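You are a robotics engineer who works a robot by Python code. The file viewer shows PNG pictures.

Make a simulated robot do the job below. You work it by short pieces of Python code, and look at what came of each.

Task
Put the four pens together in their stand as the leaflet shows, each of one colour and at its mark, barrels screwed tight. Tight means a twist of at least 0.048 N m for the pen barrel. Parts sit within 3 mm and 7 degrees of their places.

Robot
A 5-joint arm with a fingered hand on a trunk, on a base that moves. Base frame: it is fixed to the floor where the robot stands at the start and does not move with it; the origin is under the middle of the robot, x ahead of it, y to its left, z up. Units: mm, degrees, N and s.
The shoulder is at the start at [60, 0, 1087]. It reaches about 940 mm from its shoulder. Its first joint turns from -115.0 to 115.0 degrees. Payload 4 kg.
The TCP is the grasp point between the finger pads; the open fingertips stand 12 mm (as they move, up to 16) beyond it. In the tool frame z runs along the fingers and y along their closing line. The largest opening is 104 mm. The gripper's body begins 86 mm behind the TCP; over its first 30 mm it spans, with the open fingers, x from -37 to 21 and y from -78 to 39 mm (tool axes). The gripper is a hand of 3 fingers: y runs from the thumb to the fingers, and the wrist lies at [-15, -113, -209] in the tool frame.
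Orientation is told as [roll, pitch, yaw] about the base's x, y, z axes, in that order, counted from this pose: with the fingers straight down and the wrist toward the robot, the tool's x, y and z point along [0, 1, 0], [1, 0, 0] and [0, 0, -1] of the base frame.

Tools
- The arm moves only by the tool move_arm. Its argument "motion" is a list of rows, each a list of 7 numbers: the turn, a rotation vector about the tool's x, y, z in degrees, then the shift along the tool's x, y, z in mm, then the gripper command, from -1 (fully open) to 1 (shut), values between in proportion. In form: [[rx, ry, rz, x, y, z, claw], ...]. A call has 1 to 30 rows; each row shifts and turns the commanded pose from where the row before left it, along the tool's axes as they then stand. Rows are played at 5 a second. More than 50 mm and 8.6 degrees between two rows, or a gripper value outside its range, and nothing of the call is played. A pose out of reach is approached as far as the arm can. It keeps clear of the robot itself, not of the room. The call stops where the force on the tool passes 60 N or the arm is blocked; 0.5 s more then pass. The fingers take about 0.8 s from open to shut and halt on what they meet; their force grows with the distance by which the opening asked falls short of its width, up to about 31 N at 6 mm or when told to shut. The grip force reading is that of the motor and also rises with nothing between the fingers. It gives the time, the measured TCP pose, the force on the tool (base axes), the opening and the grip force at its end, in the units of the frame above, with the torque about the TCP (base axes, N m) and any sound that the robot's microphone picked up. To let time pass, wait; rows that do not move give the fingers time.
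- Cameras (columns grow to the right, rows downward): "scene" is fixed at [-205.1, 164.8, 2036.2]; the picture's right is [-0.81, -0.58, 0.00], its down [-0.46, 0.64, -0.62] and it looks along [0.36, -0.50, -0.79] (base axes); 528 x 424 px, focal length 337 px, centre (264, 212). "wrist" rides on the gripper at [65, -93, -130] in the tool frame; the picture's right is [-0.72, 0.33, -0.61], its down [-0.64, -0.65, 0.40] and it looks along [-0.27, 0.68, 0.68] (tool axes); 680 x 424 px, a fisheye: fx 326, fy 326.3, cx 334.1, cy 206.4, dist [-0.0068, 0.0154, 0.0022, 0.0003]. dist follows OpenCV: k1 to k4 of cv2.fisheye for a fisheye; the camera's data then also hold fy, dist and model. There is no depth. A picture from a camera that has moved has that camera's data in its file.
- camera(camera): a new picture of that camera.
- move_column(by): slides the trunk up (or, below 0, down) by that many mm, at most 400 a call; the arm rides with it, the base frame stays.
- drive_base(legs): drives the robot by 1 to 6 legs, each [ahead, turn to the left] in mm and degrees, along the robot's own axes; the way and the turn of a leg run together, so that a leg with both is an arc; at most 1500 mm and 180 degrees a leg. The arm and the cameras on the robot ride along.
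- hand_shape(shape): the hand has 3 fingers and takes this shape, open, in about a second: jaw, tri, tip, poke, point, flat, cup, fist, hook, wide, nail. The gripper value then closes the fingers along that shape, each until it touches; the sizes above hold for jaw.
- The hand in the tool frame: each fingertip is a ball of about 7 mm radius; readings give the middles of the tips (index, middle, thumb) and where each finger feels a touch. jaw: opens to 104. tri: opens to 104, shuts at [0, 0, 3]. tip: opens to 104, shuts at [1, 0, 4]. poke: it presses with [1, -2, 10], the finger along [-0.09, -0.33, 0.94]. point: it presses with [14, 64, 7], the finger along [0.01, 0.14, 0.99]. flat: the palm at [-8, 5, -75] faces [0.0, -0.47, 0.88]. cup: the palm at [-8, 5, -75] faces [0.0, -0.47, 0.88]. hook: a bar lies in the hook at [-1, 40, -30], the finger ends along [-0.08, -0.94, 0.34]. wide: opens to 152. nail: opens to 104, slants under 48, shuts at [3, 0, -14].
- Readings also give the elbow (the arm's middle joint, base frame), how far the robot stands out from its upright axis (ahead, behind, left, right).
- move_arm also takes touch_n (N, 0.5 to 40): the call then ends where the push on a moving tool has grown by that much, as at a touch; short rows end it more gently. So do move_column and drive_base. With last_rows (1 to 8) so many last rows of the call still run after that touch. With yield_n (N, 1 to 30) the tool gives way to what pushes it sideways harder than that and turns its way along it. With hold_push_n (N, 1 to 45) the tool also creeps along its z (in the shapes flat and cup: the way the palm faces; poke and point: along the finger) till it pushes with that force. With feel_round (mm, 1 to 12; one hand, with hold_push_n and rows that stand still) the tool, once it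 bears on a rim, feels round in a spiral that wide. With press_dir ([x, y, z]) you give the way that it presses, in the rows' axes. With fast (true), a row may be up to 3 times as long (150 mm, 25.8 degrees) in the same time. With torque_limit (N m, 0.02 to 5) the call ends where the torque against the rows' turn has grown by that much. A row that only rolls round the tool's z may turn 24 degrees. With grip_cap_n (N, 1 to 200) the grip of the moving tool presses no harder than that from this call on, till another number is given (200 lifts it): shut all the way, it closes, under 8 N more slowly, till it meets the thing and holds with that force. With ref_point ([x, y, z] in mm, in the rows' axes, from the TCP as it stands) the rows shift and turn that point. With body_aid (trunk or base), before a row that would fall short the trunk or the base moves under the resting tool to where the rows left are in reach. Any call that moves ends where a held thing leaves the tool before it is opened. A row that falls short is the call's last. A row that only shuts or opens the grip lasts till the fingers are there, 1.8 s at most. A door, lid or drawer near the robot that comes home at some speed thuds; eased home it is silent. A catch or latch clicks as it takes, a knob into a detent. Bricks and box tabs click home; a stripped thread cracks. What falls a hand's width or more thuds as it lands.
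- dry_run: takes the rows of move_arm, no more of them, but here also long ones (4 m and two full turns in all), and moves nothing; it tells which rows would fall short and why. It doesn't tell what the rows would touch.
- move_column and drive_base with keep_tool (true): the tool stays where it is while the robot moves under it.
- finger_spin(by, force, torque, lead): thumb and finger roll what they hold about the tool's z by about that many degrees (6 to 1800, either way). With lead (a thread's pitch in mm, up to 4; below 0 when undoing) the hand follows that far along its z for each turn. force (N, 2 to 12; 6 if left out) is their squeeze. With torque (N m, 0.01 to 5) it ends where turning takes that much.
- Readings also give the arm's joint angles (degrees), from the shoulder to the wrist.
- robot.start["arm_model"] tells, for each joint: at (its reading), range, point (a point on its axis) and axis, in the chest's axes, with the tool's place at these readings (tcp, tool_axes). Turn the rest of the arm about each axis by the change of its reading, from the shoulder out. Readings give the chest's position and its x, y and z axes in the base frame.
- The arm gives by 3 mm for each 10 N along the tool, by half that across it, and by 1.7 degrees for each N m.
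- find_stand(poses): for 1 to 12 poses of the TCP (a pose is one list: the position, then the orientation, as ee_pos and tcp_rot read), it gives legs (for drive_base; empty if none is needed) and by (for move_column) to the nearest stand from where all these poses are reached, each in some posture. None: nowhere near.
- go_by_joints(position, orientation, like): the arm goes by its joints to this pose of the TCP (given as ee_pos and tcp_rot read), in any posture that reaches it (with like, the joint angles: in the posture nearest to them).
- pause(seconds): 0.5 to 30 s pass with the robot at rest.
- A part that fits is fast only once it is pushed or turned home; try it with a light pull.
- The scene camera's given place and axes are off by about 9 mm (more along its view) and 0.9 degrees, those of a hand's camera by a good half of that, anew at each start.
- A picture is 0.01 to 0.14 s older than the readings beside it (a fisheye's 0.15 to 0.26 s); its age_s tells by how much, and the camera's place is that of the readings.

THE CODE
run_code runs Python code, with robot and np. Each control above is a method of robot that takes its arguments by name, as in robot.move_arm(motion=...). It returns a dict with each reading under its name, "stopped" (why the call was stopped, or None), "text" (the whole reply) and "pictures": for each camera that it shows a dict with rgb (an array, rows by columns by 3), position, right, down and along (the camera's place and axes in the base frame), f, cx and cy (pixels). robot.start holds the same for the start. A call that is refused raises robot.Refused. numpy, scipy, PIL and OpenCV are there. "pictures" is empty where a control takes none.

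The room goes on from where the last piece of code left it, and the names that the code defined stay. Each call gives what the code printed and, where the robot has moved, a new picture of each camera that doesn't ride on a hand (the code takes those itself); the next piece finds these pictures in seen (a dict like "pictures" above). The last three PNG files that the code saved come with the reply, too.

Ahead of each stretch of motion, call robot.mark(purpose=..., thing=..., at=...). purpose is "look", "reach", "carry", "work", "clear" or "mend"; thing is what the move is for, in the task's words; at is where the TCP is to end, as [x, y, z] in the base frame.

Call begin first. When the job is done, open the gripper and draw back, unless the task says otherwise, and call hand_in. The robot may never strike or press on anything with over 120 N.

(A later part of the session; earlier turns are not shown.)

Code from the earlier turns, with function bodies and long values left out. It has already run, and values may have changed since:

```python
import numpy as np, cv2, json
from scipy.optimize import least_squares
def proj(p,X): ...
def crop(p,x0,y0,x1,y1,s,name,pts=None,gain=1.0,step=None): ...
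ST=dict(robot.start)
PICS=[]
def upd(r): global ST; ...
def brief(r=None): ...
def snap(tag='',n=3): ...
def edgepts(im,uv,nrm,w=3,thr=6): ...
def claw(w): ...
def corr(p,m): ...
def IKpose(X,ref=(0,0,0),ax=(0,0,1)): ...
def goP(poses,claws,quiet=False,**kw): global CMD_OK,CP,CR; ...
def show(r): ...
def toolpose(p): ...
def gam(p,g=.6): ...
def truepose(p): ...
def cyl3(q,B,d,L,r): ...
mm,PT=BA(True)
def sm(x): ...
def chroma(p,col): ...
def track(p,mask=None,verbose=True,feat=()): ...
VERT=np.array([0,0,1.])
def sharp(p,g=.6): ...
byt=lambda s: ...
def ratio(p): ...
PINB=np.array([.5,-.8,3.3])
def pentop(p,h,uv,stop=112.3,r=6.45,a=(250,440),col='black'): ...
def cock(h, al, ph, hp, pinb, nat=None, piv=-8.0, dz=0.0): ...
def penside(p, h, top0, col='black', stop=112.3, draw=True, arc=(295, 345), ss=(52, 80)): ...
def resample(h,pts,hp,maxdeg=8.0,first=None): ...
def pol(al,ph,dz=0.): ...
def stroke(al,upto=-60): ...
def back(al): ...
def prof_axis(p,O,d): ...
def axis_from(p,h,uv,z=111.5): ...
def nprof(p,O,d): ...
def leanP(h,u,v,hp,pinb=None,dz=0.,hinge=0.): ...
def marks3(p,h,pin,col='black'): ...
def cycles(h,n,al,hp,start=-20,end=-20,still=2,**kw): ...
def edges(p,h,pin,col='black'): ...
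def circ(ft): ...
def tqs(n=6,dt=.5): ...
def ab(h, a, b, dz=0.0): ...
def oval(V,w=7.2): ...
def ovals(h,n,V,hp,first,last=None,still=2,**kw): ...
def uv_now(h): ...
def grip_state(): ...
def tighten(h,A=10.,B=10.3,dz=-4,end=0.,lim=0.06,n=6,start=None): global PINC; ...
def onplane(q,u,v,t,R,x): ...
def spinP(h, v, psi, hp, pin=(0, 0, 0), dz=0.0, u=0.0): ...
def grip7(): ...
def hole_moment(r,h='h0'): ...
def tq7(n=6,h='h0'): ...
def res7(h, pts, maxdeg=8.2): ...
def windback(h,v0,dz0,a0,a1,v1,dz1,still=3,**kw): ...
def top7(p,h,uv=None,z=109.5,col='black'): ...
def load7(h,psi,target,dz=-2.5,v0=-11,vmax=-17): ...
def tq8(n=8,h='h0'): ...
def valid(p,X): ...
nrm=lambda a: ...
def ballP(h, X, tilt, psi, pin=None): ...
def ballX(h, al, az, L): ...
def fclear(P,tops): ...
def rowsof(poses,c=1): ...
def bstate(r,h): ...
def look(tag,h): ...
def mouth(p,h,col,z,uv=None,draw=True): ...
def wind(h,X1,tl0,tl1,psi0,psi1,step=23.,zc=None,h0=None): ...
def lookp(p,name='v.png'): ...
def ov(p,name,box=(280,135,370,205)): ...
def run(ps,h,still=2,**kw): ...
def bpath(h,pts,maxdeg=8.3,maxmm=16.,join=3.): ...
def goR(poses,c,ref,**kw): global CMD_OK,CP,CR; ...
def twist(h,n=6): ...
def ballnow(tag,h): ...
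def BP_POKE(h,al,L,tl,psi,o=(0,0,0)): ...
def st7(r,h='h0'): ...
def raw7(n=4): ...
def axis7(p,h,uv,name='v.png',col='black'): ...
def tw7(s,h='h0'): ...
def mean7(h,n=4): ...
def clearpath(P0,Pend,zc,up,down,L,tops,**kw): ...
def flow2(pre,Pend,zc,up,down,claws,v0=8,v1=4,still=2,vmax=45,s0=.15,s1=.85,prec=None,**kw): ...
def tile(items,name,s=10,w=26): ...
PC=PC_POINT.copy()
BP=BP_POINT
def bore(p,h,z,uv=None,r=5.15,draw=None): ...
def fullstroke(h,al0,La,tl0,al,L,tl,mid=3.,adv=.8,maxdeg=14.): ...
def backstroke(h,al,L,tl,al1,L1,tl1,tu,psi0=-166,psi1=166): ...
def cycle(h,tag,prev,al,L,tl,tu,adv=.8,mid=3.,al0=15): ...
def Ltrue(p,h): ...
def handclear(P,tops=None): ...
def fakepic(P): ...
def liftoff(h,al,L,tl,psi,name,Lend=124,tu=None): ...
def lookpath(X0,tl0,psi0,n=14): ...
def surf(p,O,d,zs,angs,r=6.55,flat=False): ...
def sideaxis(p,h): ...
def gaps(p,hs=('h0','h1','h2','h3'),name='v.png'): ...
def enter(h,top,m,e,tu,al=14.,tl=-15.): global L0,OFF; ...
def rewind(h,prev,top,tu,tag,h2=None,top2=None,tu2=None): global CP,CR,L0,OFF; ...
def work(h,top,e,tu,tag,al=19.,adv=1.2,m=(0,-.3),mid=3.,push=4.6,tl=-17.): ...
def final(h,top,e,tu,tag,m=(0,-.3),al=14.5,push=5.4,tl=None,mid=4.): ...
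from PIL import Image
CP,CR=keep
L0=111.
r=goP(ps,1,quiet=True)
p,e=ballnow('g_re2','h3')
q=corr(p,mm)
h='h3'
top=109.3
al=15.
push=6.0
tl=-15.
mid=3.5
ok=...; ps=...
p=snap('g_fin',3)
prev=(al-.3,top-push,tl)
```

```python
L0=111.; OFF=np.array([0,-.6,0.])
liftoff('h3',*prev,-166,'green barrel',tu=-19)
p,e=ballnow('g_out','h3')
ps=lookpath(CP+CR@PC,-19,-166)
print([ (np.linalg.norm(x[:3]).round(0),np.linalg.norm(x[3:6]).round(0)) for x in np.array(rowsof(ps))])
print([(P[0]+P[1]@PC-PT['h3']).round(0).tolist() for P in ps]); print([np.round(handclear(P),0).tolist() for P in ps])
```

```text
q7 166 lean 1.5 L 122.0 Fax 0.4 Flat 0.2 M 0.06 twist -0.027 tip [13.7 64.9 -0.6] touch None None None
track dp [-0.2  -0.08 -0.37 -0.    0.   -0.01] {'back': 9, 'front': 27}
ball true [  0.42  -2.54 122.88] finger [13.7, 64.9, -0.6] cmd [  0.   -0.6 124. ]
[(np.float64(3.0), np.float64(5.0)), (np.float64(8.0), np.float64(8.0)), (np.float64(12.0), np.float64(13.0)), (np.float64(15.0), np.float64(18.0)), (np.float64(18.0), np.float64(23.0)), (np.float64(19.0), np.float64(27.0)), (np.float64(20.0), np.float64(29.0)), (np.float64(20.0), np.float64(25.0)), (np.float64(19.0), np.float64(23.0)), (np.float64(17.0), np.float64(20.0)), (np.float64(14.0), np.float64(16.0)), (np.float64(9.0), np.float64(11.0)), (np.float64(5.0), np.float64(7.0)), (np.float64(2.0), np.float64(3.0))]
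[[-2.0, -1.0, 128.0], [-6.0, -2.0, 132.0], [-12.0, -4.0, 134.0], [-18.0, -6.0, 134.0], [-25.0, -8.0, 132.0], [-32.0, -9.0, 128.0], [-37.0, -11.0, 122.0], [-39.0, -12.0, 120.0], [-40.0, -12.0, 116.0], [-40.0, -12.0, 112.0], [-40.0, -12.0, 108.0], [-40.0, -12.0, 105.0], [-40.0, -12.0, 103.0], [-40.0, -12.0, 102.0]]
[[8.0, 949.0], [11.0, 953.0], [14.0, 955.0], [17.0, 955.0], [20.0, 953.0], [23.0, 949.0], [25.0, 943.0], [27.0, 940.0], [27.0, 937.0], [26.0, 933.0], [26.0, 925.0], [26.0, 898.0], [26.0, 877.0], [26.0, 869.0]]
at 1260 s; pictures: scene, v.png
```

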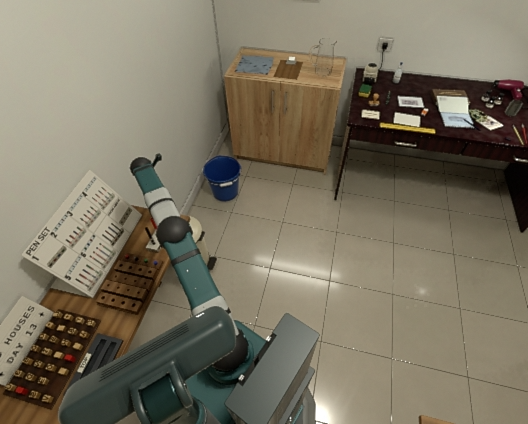

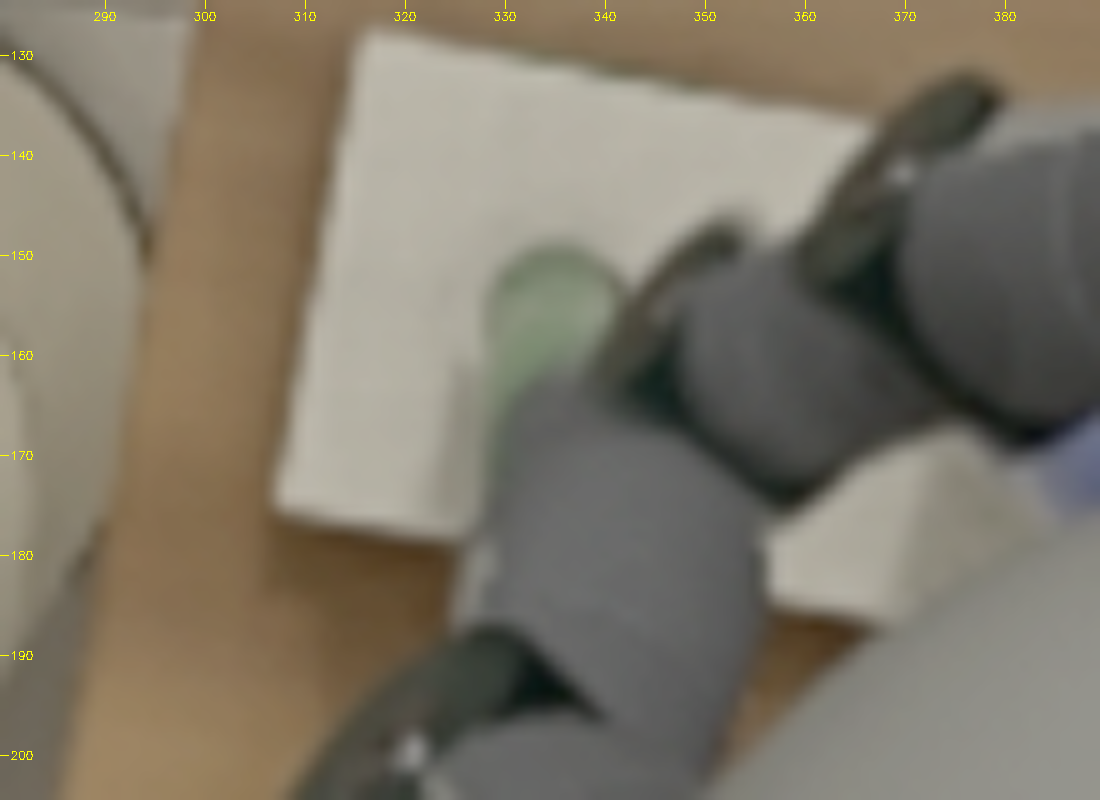

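```python
robot.mark(purpose='look',thing='pen barrels',at=[float(v) for v in ps[-1][0]])
r=goP(ps+[ps[-1]]*3,1,fast=True,quiet=True); print(r['stopped'],r['contact_force'])
p=snap('side_final',12); track(p); out=gaps(p); Image.fromarray(gam(p,.7)).resize((1360,848),Image.LANCZOS).save('a.png')
```

```text
None [-0.9, 0.4, -1.2]
track dp [ 0.34  0.13  0.69  0.05  0.01 -0.03] {'back': 38, 'front': 86}
h0 r 6.55 cap band 14.11..17.28 barrel band 38.15..45.23  top-cap 29.54 low-cap 22.46 lean [-0.  0.]
h1 r 6.50 cap band 14.03..17.26 barrel band 38.10..45.26  top-cap 29.62 low-cap 22.45 lean [0. 0.]
h2 r 6.45 cap band 14.00..17.25 barrel band 38.09..45.34  top-cap 29.72 low-cap 22.47 lean [0. 0.]
h3 r 6.40 cap band 14.10..17.49 barrel band 38.14..45.49  top-cap 29.70 low-cap 22.35 lean [0. 0.]
at 1263 s; pictures: scene, v.png, a.png
```

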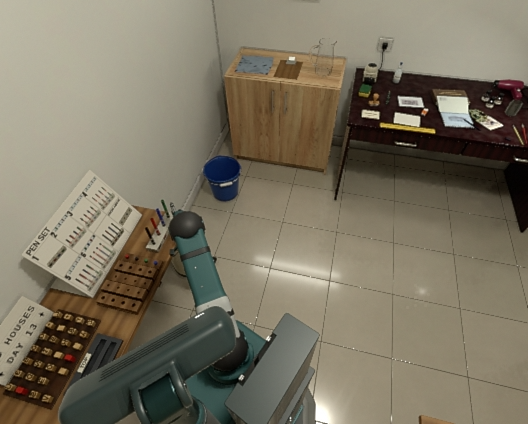

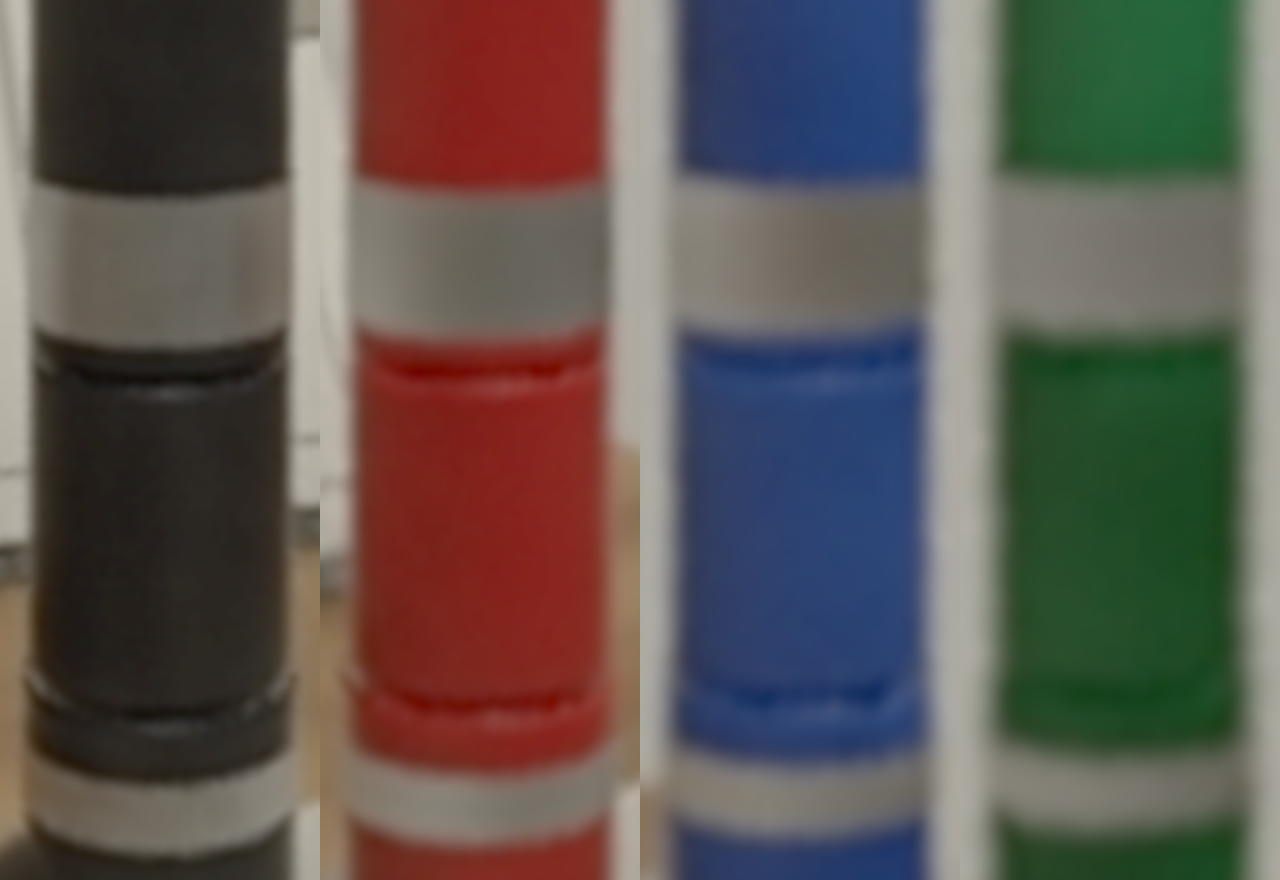

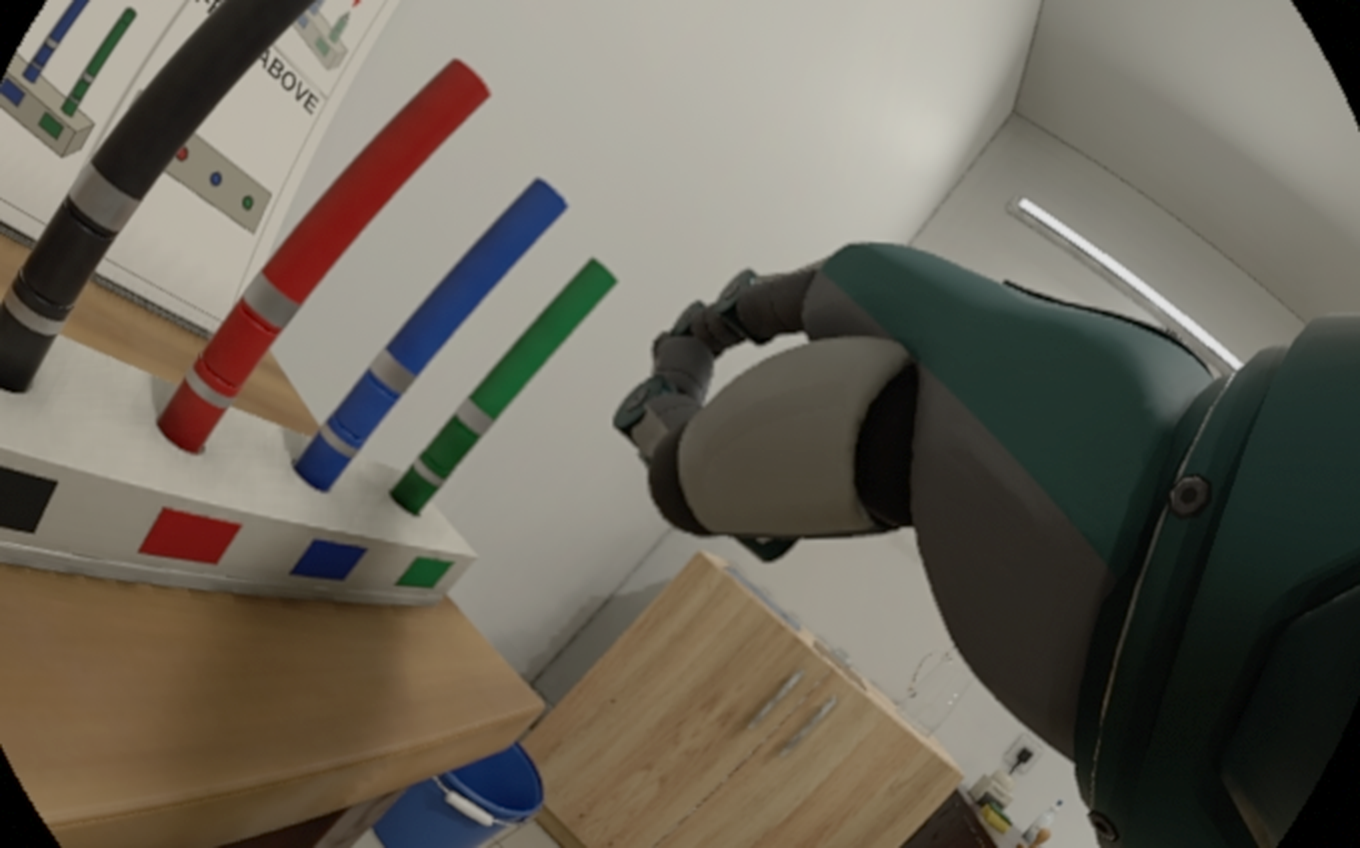

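```python
best=[]
for i,pp in enumerate(PICS):
    try:
        q=corr(pp,mm); X=PT['Eblack']; uv=proj(q,X); v=X-q['position']; dd=np.linalg.norm(v)
        if 20<uv[0]<660 and 20<uv[1]<400: best.append((round(dd),round(np.degrees(np.arcsin(-v[2]/dd))),i,pp['tag'],uv.round().tolist()))
    except Exception as ex: pass
print(sorted(best)[:25])
pl=byt('leaf'); Image.fromarray(gam(pl,.8)).resize((1360,848),Image.LANCZOS).save('a.png')
```

```text
[(156, 57, 24, 'stuck2', [37.0, 210.0]), (156, 57, 25, 'stuck3', [35.0, 211.0]), (156, 57, 26, 'stuck4', [35.0, 209.0]), (156, 57, 27, 'stuck4', [36.0, 213.0]), (160, 57, 28, 'stuck5', [32.0, 211.0]), (160, 60, 19, 'pressh1', [46.0, 190.0]), (160, 60, 22, 'pressh1b', [43.0, 186.0]), (160, 60, 23, 'stuck', [43.0, 186.0]), (161, 60, 17, 'inh1', [45.0, 191.0]), (163, -2, 36, 'roll75e', [411.0, 22.0]), (163, 61, 20, 'pullh1b', [46.0, 194.0]), (164, 54, 8, 'inh0b', [173.0, 172.0]), (164, 61, 18, 'pullh1', [46.0, 193.0]), (166, 54, 7, 'inh0', [172.0, 172.0]), (170, 56, 9, 'inh0c', [165.0, 176.0]), (180, 60, 29, 'stuck6', [23.0, 294.0]), (184, 65, 52, 'inc0', [142.0, 206.0]), (184, 67, 58, 'inc1', [52.0, 217.0]), (185, 64, 21, 'overh1c', [50.0, 217.0]), (186, 59, 6, 'overh0b', [158.0, 193.0]), (186, 65, 16, 'overh1b', [48.0, 218.0]), (186, 65, 53, 'pullc0', [144.0, 207.0]), (190, 66, 54, 'pullc0b', [142.0, 210.0]), (201, 69, 15, 'overh1', [60.0, 224.0]), (207, 69, 5, 'overh0', [143.0, 230.0])]
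at 1263 s; pictures: a.png
```

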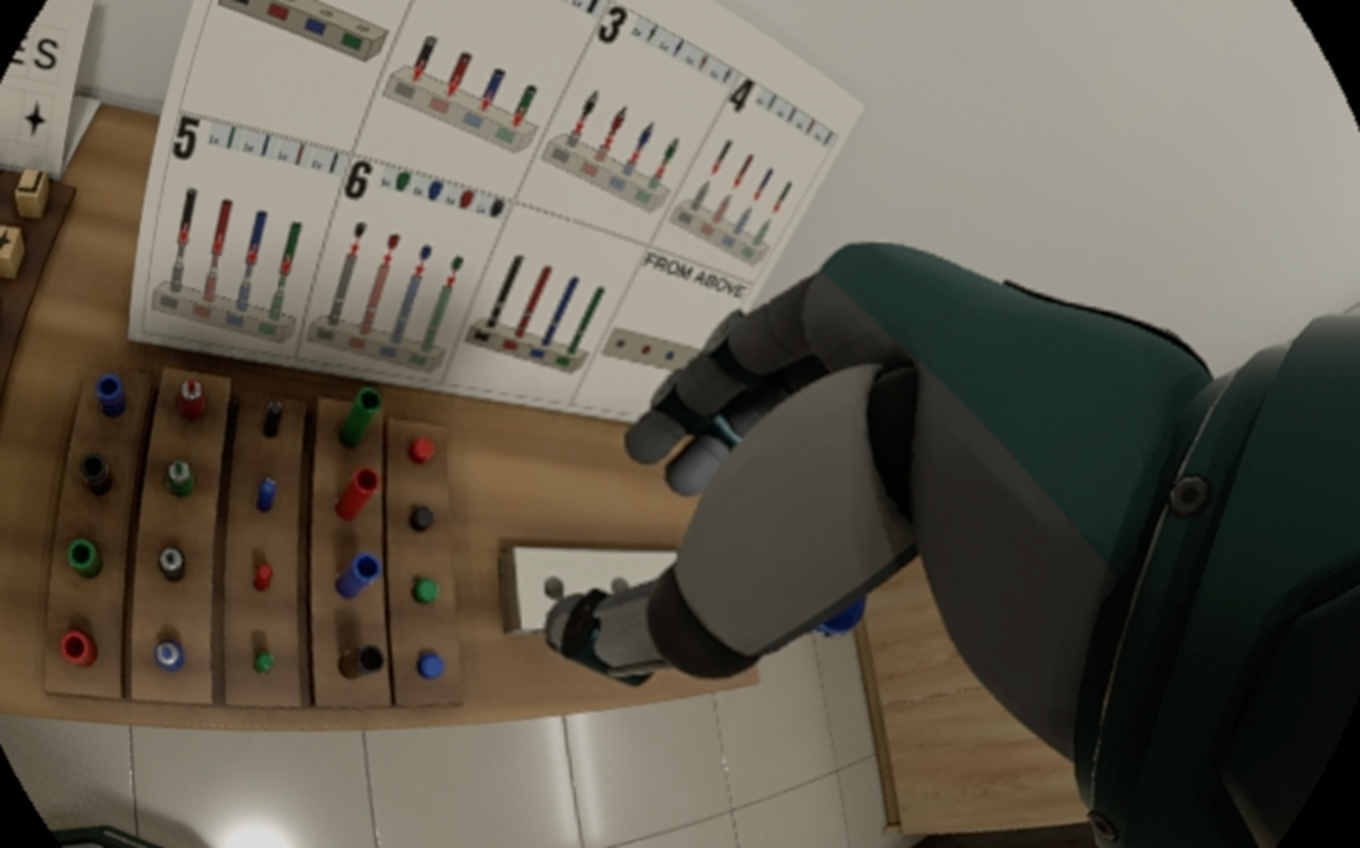

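```python
pp=PICS[36]; q=corr(pp,mm); print(q['position'])
lst=[]
for i,pp in enumerate(PICS):
    try:
        q=corr(pp,mm)
        for k in ('Eblack','Ered','Egreen','Eblue'):
            X=PT[k]; uv=proj(q,X); v=X-q['position']; dd=np.linalg.norm(v); el=np.degrees(np.arcsin(-v[2]/dd))
            if 15<uv[0]<660 and 15<uv[1]<405 and el<42 and dd<260: lst.append((round(el),round(dd),i,pp['tag'],k,uv.round().tolist()))
    except Exception as ex: pass
for x in sorted(lst)[:40]: print(x)
Image.fromarray(gam(PICS[36],.6)).resize((1360,848),Image.LANCZOS).save('a.png')
crop(gam(pl,.8),150,70,320,190,7,'b.png')
```

```text
[ 514.27 -166.23  820.8 ]
(-6, 76, 35, 'roll75d', 'Eblue', [430.0, 27.0])
(-5, 76, 36, 'roll75e', 'Eblue', [423.0, 34.0])
(-4, 75, 34, 'roll75c', 'Eblue', [429.0, 15.0])
(-4, 119, 35, 'roll75d', 'Egreen', [419.0, 21.0])
(-3, 119, 36, 'roll75e', 'Egreen', [415.0, 26.0])
(-3, 162, 35, 'roll75d', 'Eblack', [413.0, 19.0])
(-2, 163, 36, 'roll75e', 'Eblack', [411.0, 22.0])
(-2, 205, 35, 'roll75d', 'Ered', [411.0, 17.0])
(-2, 205, 36, 'roll75e', 'Ered', [408.0, 20.0])
(33, 249, 98, 'grip', 'Eblue', [404.0, 287.0])
(34, 247, 89, 'grip', 'Eblack', [405.0, 296.0])
(36, 238, 89, 'grip', 'Egreen', [413.0, 352.0])
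(37, 245, 68, 'grip', 'Ered', [410.0, 297.0])
(37, 247, 74, 'grip', 'Egreen', [410.0, 289.0])
(38, 237, 68, 'grip', 'Eblack', [412.0, 354.0])
(38, 241, 74, 'grip', 'Eblue', [415.0, 347.0])
(40, 253, 88, 'overCblue', 'Egreen', [387.0, 360.0])
at 1263 s; pictures: a.png, b.png
```

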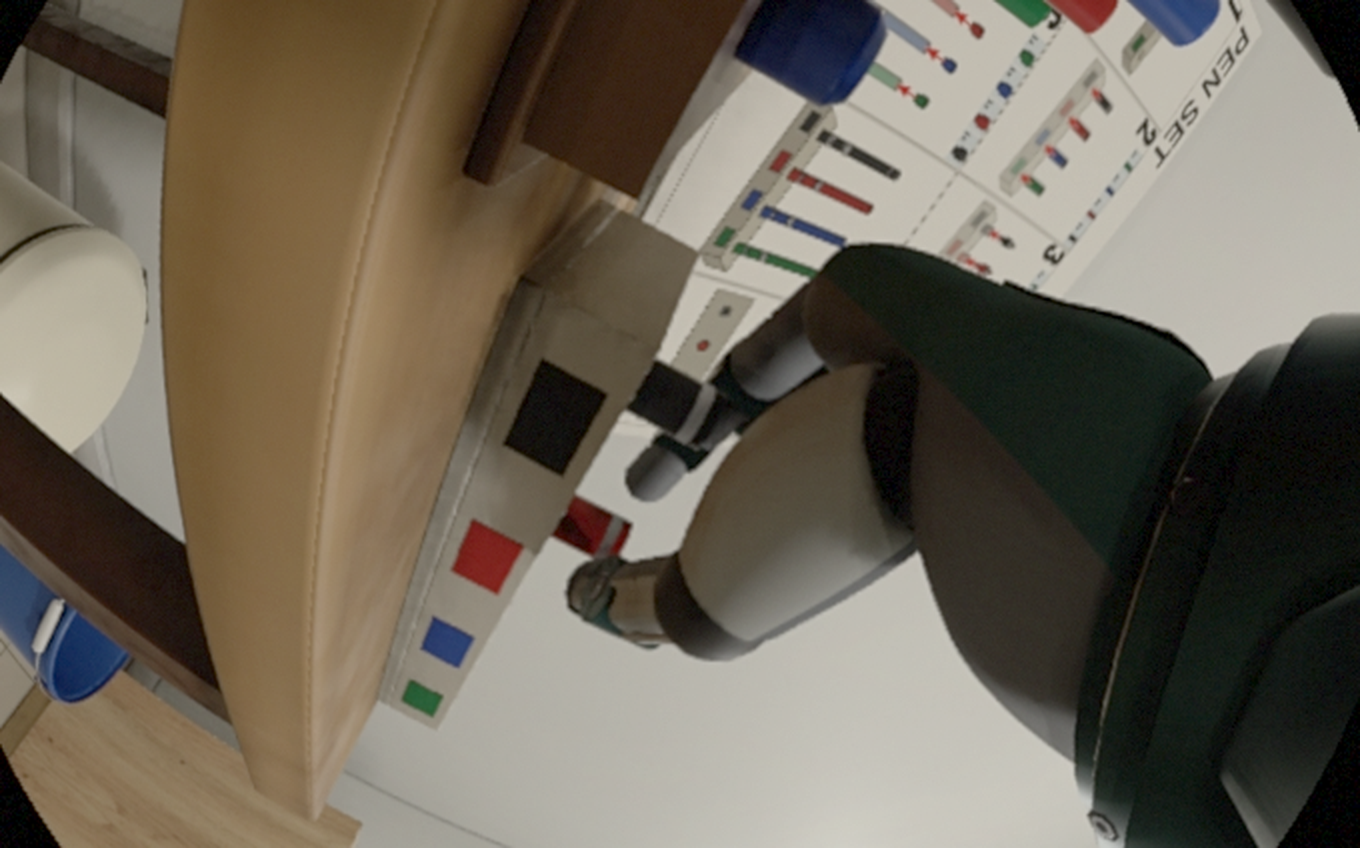

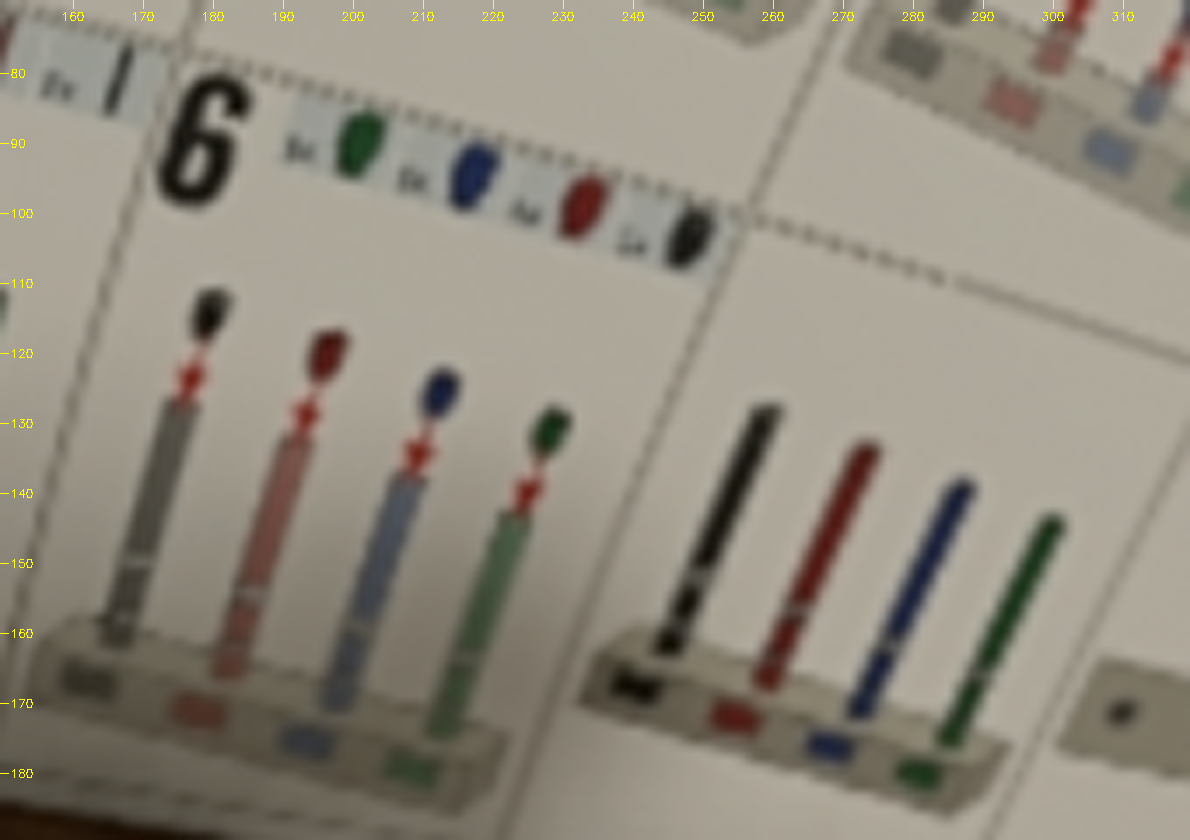

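```python
pp=PICS[36]; q=corr(pp,mm); X=PT['Eblue']; print(pp.get('dp'))
v=X-q['position']; v[2]=0; v/=np.linalg.norm(v); w=np.cross([0,0,1.],v)
zs=np.arange(836,804,-.05); xs=np.arange(-16,12,.05)
G=np.r_[X[:2],0]+xs[None,:,None]*w+zs[:,None,None]*np.array([0,0,1.])
uv=proj(q,G.reshape(-1,3)).reshape(len(zs),len(xs),2).astype(np.float32)
im=cv2.remap(gam(pp,.5),uv[...,0],uv[...,1],cv2.INTER_CUBIC)
for z in range(806,836,2):
    y=int((836-z)/.05); cv2.line(im,(0,y),(12,y),(255,255,0),1); cv2.putText(im,str(z),(14,y+4),0,.4,(255,255,0),1)
for x in range(-14,12,2):
    c=int((x+16)/.05); cv2.line(im,(c,0),(c,10),(255,255,0),1); cv2.putText(im,str(x),(c-6,22),0,.4,(255,255,0),1)
Image.fromarray(im).save('a.png')
its=[]
for i,k in ((98,'Eblue'),(89,'Eblack'),(68,'Ered'),(74,'Egreen'),(8,'Eblack'),(17,'Eblack')):
    pp=PICS[i]; q=corr(pp,mm); its.append((pp,proj(q,PT[k]+[0,0,-4]),cyl3(q,PT[k],np.array([0,0,-1.]),9,6.6)))
tile(its,'b.png',s=10,w=20)
```

```text
None
at 1263 s; pictures: a.png, b.png
```

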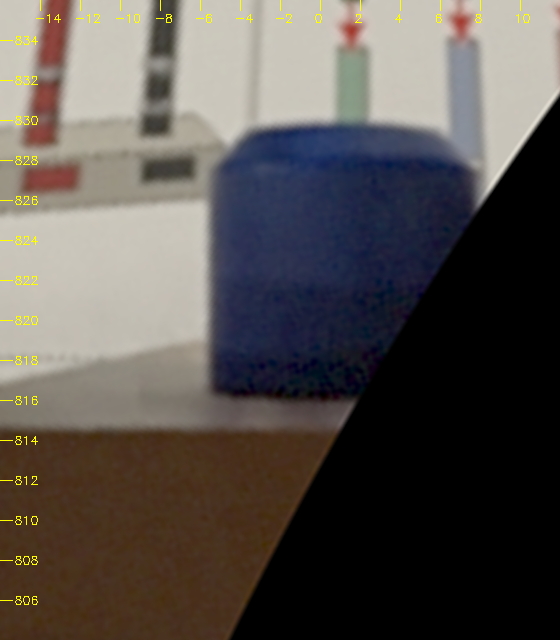

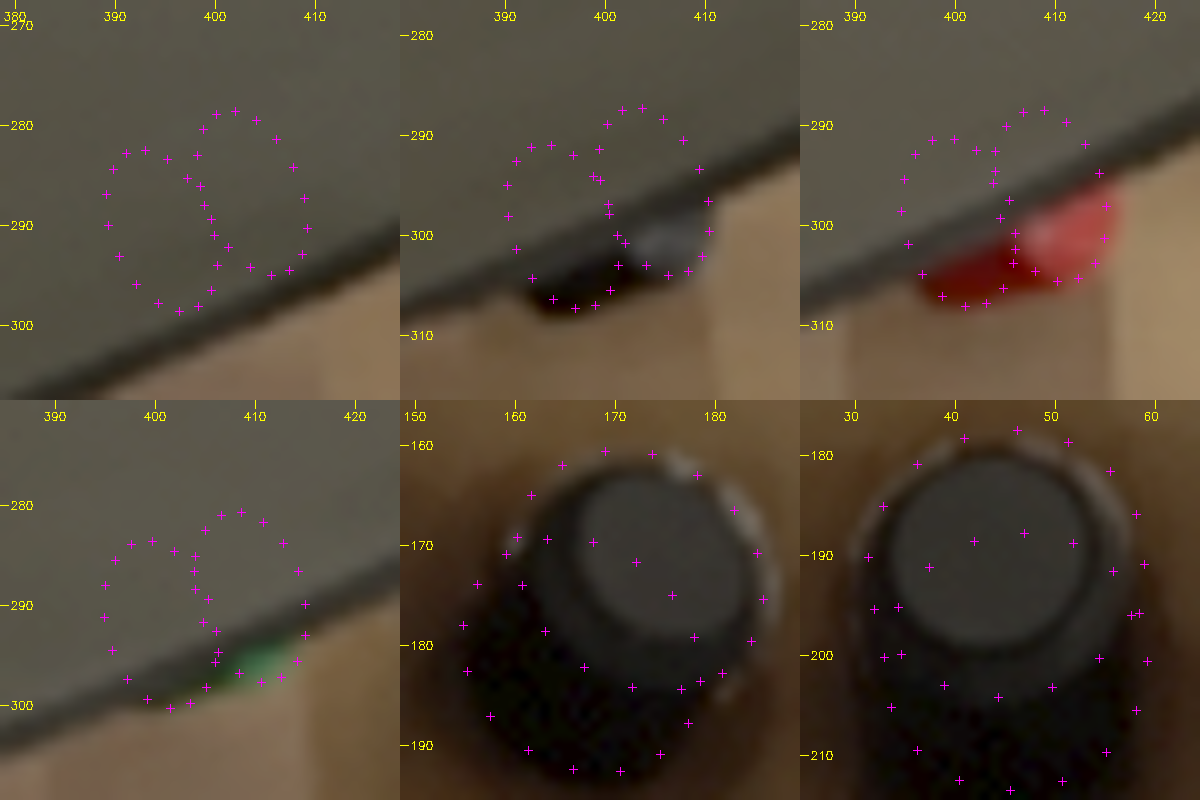

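```python
o1=gaps(byt('side1'),name='tmp2.png'); import os; os.remove('tmp2.png')
# multi-view fit of the plugs from tracked pictures
cand=[]
for i,pp in enumerate(PICS):
    if 'dp' not in pp: continue
    q=corr(pp,mm)
    for k in ('Eblack','Ered','Egreen','Eblue'):
        X=PT[k]; uv=proj(q,X); v=X-q['position']; dd=np.linalg.norm(v); el=np.degrees(np.arcsin(-v[2]/dd))
        if 25<uv[0]<300 and 25<uv[1]<400 and dd<330: cand.append((k,round(el),round(np.degrees(np.arctan2(v[1],v[0]))),round(dd),i,pp['tag'],uv.round().tolist()))
for k in ('Eblack','Ered','Egreen','Eblue'):
    c=[x for x in cand if x[0]==k]; print(k,len(c)); print([x[1:6] for x in c[::max(1,len(c)//14)]])
```

```text
h0 r 6.60 cap band 13.32..16.50 barrel band 37.63..44.78  top-cap 29.87 low-cap 22.72 lean [-0.  0.]
h1 r 6.50 cap band 13.81..17.05 barrel band 39.37..46.53  top-cap 31.09 low-cap 23.94 lean [0.   0.01]
h2 r 6.50 cap band 13.49..16.75 barrel band 40.85..48.09  top-cap 32.97 low-cap 25.72 lean [0. 0.]
h3 r 6.45 cap band 13.86..17.21 barrel band 39.62..46.90  top-cap 31.36 low-cap 24.09 lean [0. 0.]
Eblack 102
[(69, 1, 207, 5, 'overh0'), (61, 31, 164, 18, 'pullh1'), (57, 27, 156, 25, 'stuck3'), (70, 41, 217, 57, 'overc1'), (72, 41, 231, 76, 'Cred_touch'), (72, 43, 233, 83, 'Cred_up'), (69, 1, 242, 118, 'Dblack_spin1'), (68, 2, 234, 125, 'Dblack_ease'), (74, 3, 233, 132, 'Dblack_re'), (71, 1, 272, 145, 'over2'), (81, 34, 241, 157, 'k3'), (71, 0, 271, 165, 'over3'), (71, 0, 271, 182, 'over4'), (68, 19, 307, 202, 'redspin6'), (71, 9, 267, 222, 'tri_pull2')]
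Ered 98
[(59, 8, 225, 5, 'overh0'), (49, 28, 188, 18, 'pullh1'), (46, 25, 182, 25, 'stuck3'), (61, 33, 234, 57, 'overc1'), (63, 33, 247, 76, 'Cred_touch'), (63, 35, 248, 83, 'Cred_up'), (61, 8, 259, 118, 'Dblack_spin1'), (59, 8, 252, 125, 'Dblack_ease'), (65, 10, 247, 132, 'Dblack_re'), (64, 8, 287, 145, 'over2'), (71, 27, 252, 157, 'k3'), (63, 7, 287, 165, 'over3'), (64, 7, 287, 182, 'over4'), (61, 20, 326, 202, 'redspin6')]
Egreen 107
[(79, -23, 196, 5, 'overh0'), (75, 43, 148, 18, 'pullh1'), (72, 33, 137, 25, 'stuck3'), (77, -15, 171, 52, 'inc0'), (80, -15, 222, 71, 'inn0'), (82, 65, 244, 80, 'Cred_lift'), (78, 35, 200, 87, 'Cred_press3'), (80, -17, 255, 122, 'Dblack_clear'), (88, -10, 231, 129, 'Dblack_spin3'), (88, 87, 238, 142, 'c1'), (77, -18, 225, 154, 'tri3'), (89, 143, 234, 161, 'k7'), (86, 56, 245, 169, 'k13'), (75, 128, 291, 190, 'redin'), (69, 38, 321, 210, 'blackspin1'), (66, 110, 322, 282, 'greenslip')]
Eblue 89
[(81, -101, 195, 5, 'overh0'), (67, 16, 126, 31, 'roll40'), (80, 150, 172, 58, 'inc1'), (82, 149, 222, 76, 'Cred_touch'), (81, 150, 224, 83, 'Cred_up'), (83, -82, 230, 117, 'Dblack_down'), (83, -83, 226, 123, 'Dblack_rein'), (81, -150, 234, 129, 'Dblack_spin3'), (83, -139, 232, 141, 'g0'), (82, -75, 221, 154, 'tri3'), (82, -79, 218, 160, 'k6'), (80, -150, 244, 168, 'k12'), (84, 150, 270, 188, 'redfree'), (84, 14, 286, 202, 'redspin6'), (85, -13, 243, 218, 'tri_lean')]
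at 1263 s; pictures: none, as the robot has not moved
```

```python
from scipy.spatial import ConvexHull
def plugmodel(T,d,r=6.65,Hh=12.5,n=48):
    e1=np.cross(d,[0,1.,0]) if abs(d[1])<.9 else np.cross(d,[1.,0,0]); e1/=np.linalg.norm(e1); e2=np.cross(d,e1); a=np.linspace(0,2*np.pi,n,endpoint=False); D=np.cos(a)[:,None]*e1+np.sin(a)[:,None]*e2
    return np.vstack([T+(r-2)*D,T-2*d+r*D,T-Hh*d+r*D])
def hullpts(q,X,step=1.5):
    uv=proj(q,X); hv=ConvexHull(uv).vertices; P_=uv[hv]; P_=np.vstack([P_,P_[0]]); L=np.r_[0,np.cumsum(np.linalg.norm(np.diff(P_,axis=0),axis=1))]; s=np.arange(0,L[-1],step)
    f=lambda s:np.c_[np.interp(s%L[-1],L,P_[:,0]),np.interp(s%L[-1],L,P_[:,1])]; U=f(s); tg=f(s+.7)-f(s-.7); N=np.c_[tg[:,1],-tg[:,0]]; return U,N/np.linalg.norm(N,axis=1)[:,None]
def hulldist(q,X,E):
    eq=ConvexHull(proj(q,X)).equations; return (E@eq[:,:2].T+eq[:,2]).max(1)
def plugimg(p,col):
    if col=='black': o=gam(p,.7)
    else: o=chroma(p,col)['rgb']
    return o
UPZ=np.array([0,0,1.]); PLUG={}
for k in ('Eblack','Ered','Egreen','Eblue'):
    col=k[1:]; c=[x for x in cand if x[0]==k and x[3]<290 and x[5][:4] not in ('roll',)]; c=c[::max(1,len(c)//30)]; x=np.r_[PT[k][:2],828.8,6.65,12.5]
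    qs=[corr(PICS[v[4]],mm) for v in c]; ims=[plugimg(PICS[v[4]],col) for v in c]
    for it in range(2):
        Es=[edgepts(im,*hullpts(q,plugmodel(x[:3],UPZ,x[3],x[4])),2.0,2)[0] for im,q in zip(ims,qs)]
        f=least_squares(lambda x:np.concatenate([hulldist(q,plugmodel(x[:3],UPZ,x[3],x[4],24),E) for q,E in zip(qs,Es)]),x,loss='cauchy',f_scale=.5,diff_step=None,x_scale=1.); x=f.x
    PLUG[k]=x; print(k,len(c),x.round(2),'vs map',(x[:3]-PT[k]).round(2),'rack',round(x[2]-x[4],1),'med',np.median(np.abs(f.fun)).round(2))
```

```text
Eblack 30 [ 664.72 -109.19  831.23    6.41   12.44] vs map [-1.48 -0.41  3.39] rack 818.8 med 0.39
Ered 43 [705.17 -93.99 830.65   6.38  12.58] vs map [-0.69 -0.5   2.75] rack 818.1 med 0.39
Egreen 31 [ 625.58 -124.66  831.21    6.41    9.34] vs map [-0.25 -0.25  3.32] rack 821.9 med 0.31
Eblue 39 [ 585.7  -140.14  829.52    6.61    2.97] vs map [ 0.19 -0.01  1.62] rack 826.5 med 0.19
at 1263 s; pictures: none, as the robot has not moved
```

```python
from scipy.interpolate import CubicSpline
TOPS={h:110. for h in ('h0','h1','h2','h3')}
def boxclear(P,w=30,held=0):
    X=np.vstack([PT[h]+np.c_[np.zeros((30,2)),np.linspace(0,TOPS[h],30)] for h in TOPS]); Y=(X-P[0])@P[1]
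    bx=[((-28,-w/2-16,-25),(20,w/2+22,12)),((-28,-max(58,w/2+16),-90),(24,max(55,w/2+22),-25)),((-40,-80,-130),(24,45,-86)),((-60,-160,-260),(40,0,-130))]
    if held: bx.append(((-7,-7,0),(7,7,held)))
    return min(np.linalg.norm(np.maximum(np.maximum(np.array(a)-Y,Y-np.array(b)),0),axis=1).min() for a,b in bx)-7
def splinepath(way,vmax=42,v0=8,v1=4,acc=12):
    way=np.array(way,float); u=np.r_[0,np.cumsum(np.linalg.norm(np.diff(way,axis=0),axis=1)**.75)]; cs=CubicSpline(u,way,bc_type='natural'); X=cs(np.linspace(0,u[-1],600)); L=np.r_[0,np.cumsum(np.linalg.norm(np.diff(X,axis=0),axis=1))]
    v=np.minimum(vmax,np.minimum(np.sqrt(v0**2+2*acc*L),np.sqrt(v1**2+2*acc*(L[-1]-L)))); T=np.r_[0,np.cumsum(np.diff(L)/v[1:])]; n=int(np.ceil(T[-1]))
    return np.array([[np.interp(t,T,X[:,j]) for j in range(3)] for t in np.linspace(0,T[-1],n+1)[1:]])
def poses(pts,Pend,s0=0.,s1=.85,R0=None):
    a0=(CR if R0 is None else R0).T@np.array([0,0,-1.]); a1=Pend[1].T@np.array([0,0,-1.]); n=len(pts); ps=[]
    for i,X in enumerate(pts):
        s=sm(np.clip(((i+1)/n-s0)/(s1-s0),0,1)); a=a0+(a1-a0)*s; ps.append(IKpose(X,(0,0,0),a))
    ps[-1]=Pend; return ps
for k in PLUG: PT[k]=np.r_[.5*(PLUG[k][:2]+PT[k][:2]),829.3]
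Pg=IKpose(PT['Eblack']+[0,0,-4],PINB,VERT); Pe=(Pg[0]+[0,0,30],Pg[1]); print(VERT,Pe)
pts=splinepath([CP,[580,-255,895],[585,-160,897],[640,-113,886],Pe[0]+[-2,0,14],Pe[0]],vmax=36); ps=poses(pts,Pe,0,.9)
print(len(ps),[(np.linalg.norm(x[:3]).round(1),np.linalg.norm(x[3:6]).round(0)) for x in np.array(rowsof(ps))])
print([round(boxclear(P,104 if i<3 else 30)) for i,P in enumerate([(CP,CR)]+ps)]); print(pts.round(0))
```

```text
[0. 0. 1.] (array([ 666.14, -109.64,  858.6 ]), array([[ 0.2 ,  0.98,  0.  ],
       [ 0.98, -0.2 , -0.  ],
       [ 0.  ,  0.  , -1.  ]]))
11 [(np.float64(1.3), np.float64(14.0)), (np.float64(3.6), np.float64(26.0)), (np.float64(5.6), np.float64(35.0)), (np.float64(7.2), np.float64(35.0)), (np.float64(8.2), np.float64(35.0)), (np.float64(8.4), np.float64(35.0)), (np.float64(7.6), np.float64(35.0)), (np.float64(5.9), np.float64(35.0)), (np.float64(3.6), np.float64(32.0)), (np.float64(1.1), np.float64(20.0)), (np.float64(0.0), np.float64(9.0))]
[20, 23, 31, 48, 48, 30, 29, 19, 34, 48, 46, 44]
[[ 621. -329.  886.]
 [ 606. -308.  889.]
 [ 589. -278.  893.]
 [ 577. -244.  896.]
 [ 573. -209.  898.]
 [ 579. -174.  898.]
 [ 596. -143.  896.]
 [ 623. -121.  891.]
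 [ 652. -111.  882.]
 [ 666. -110.  868.]
 [ 666. -110.  859.]]
at 1263 s; pictures: none, as the robot has not moved
```

```python
robot.mark(purpose='reach',thing='black plug',at=[float(v) for v in Pg[0]])
r=upd(robot.hand_shape(shape='tip')); brief()
ps=ps+[ps[-1]]*3
cl=[claw(w) for w in [90,70,50,35]+[30]*(len(ps)-4)]
r=goP(ps,cl,grip_cap_n=10); show(r)
p=snap('overEblack',5); Image.fromarray(gam(p,.7)).resize((1360,848),Image.LANCZOS).save('a.png')
q=corr(p,mm); print(proj(q,PT['Eblack']), toolpose(p)[0], CP)
```

```text
t 1264.2 pos [630.2, -344.7, 883.4] rot [-0.2, -48.4, -32.2] F [-0.1, 0.2, 0.3] T [-0.02, 0.03, 0.03] w 93.4 ff 0.0 stop None
t 1267.1 pos [667.3, -112.5, 859.2] rot [-0.2, -0.4, -11.8] F [-0.7, 1.1, 0.5] T [-0.02, -0.03, 0.0] w 30.5 ff 0.1 stop None
    mean force: [0.38, -0.06, -0.11] | fingertips: [[0.0, 21.8, 3.8], [-9.9, -3.3, -46.6], [0.7, -22.9, 2.7]]
[282.14 274.05] [ 666.87 -112.75  858.85] [ 666.14 -109.64  858.6 ]
at 1267 s; pictures: scene, a.png
```

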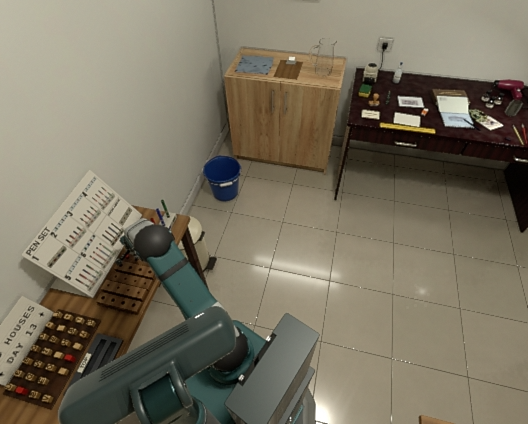

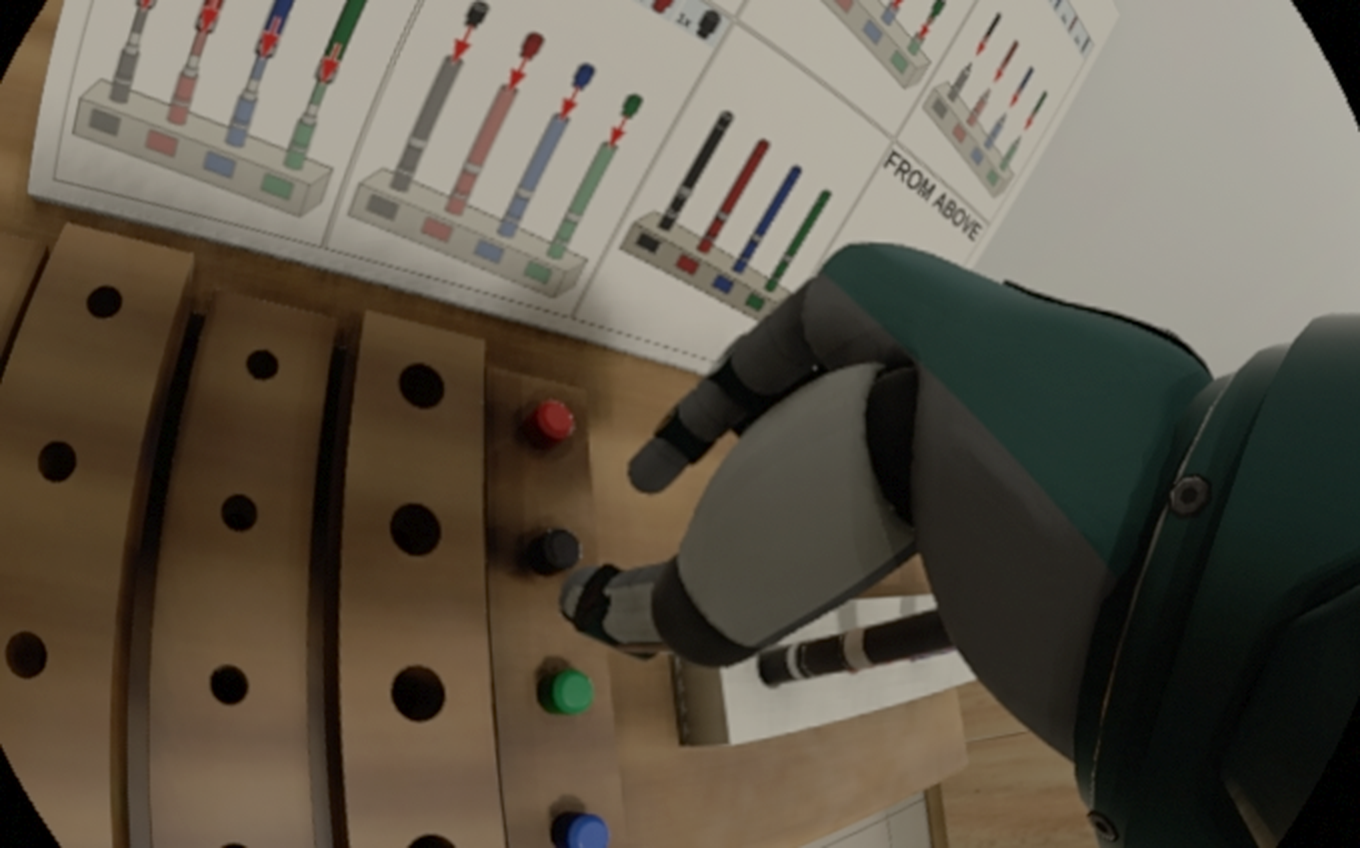

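```python
def plugfit(p,k,q=None,x0=None,zsig=.5,draw=True):
    q=q or corr(p,mm); col=k[1:]; x=np.array(PT[k] if x0 is None else x0,float); z0=x[2]; im=plugimg(p,col)
    for w in (2.5,1.8,1.5):
        U,N=hullpts(q,plugmodel(x,UPZ,6.6),1.); dn=proj(q,x-10*UPZ)-proj(q,x); dn/=np.linalg.norm(dn); kk=N@dn<.35
        E=edgepts(im,U[kk],N[kk],w,2)[0]
        f=least_squares(lambda y:np.r_[hulldist(q,plugmodel(y,UPZ,6.6),E)/.4,(y[2]-z0)/zsig*3],x,loss='cauchy'); x=f.x
    print(k,'seen-map',(x-PT[k]).round(2),'med',np.median(np.abs(f.fun)).round(2))
    return x,np.vstack([E,proj(q,plugmodel(x,UPZ,6.6,n=10)[:10])])
its=[]
for k in ('Eblack','Ered','Egreen'):
    x,E=plugfit(p,k,zsig=.05); its.append((p,proj(q,x-3*UPZ),E))
tile(its,'v.png',s=10,w=20)
E=track(p); q=corr(p,mm)
for k in ('Eblack','Ered','Egreen'): x,E=plugfit(p,k,zsig=.05)
```

```text
Eblack seen-map [ 0.41  0.57 -0.  ] med 0.47
Ered seen-map [ 0.91  0.52 -0.  ] med 0.52
Egreen seen-map [ 0.04  0.07 -0.  ] med 0.27
track dp [ 0.23 -0.87 -0.89  0.03  0.01  0.04] {'back': 16, 'front': 82, 'left': 12}
Eblack seen-map [ 0.18  0.11 -0.  ] med 0.5
Ered seen-map [ 0.42  0.04 -0.  ] med 0.57
Egreen seen-map [ 0.04 -0.3  -0.  ] med 0.45
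at 1267 s; pictures: v.png
```

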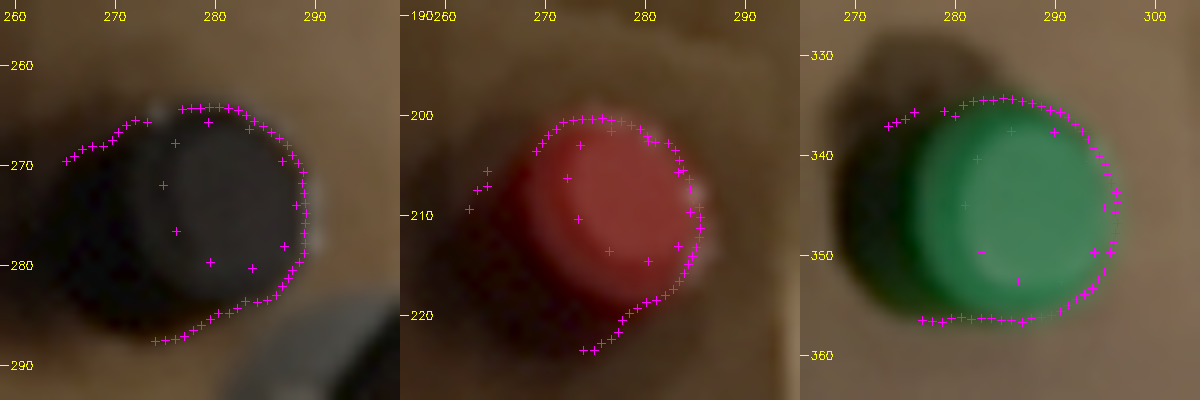

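```python
def plugdown(p,k,X,kk=.65,dz=-4.):
    t,R=truepose(p); e=CP-t; print('cmd-true',e.round(2))
    Pg=IKpose(np.array(X)+[0,0,dz]+e*[kk,kk,.5],PINB,VERT); P0=CP.copy(); ps=[]
    for i,s in enumerate((.2,.48,.72,.88,.96,1.),1):
        ps.append((np.r_[P0[:2]+(Pg[0][:2]-P0[:2])*min(1,i/2),P0[2]+(Pg[0][2]-P0[2])*s],Pg[1]))
    r=goP(ps+[Pg]*2,claw(26),quiet=True); show(r)
    p=snap(k+'_down',4); track(p); t,R=truepose(p); x,E=plugfit(p,k,zsig=.05); print('plug in tool',(R.T@(x-t)).round(2),'pin z',(t+R@PINB)[2].round(1),'touch',r.get('touch'))
    crop(gam(p,.6),270,200,360,290,10,'v.png',pts=E); return p
p=plugdown(p,'Eblack',PT['Eblack']+[.2,.1,0])
```

```text
cmd-true [-0.95  3.98  0.64]
    mean force: [0.07, 0.33, 0.15] | fingertips: [[1.6, 18.3, 4.6], [-9.9, -3.3, -46.6], [0.3, -20.7, 3.0]]
track dp [-0.14 -0.63 -0.61  0.01  0.   -0.  ] {'back': 6, 'front': 57, 'left': 15}
Eblack seen-map [ 0.68 -0.02 -0.  ] med 0.47
plug in tool [ 1.09 -1.84 -0.59] pin z 825.4 touch None
at 1269 s; pictures: scene, v.png
```

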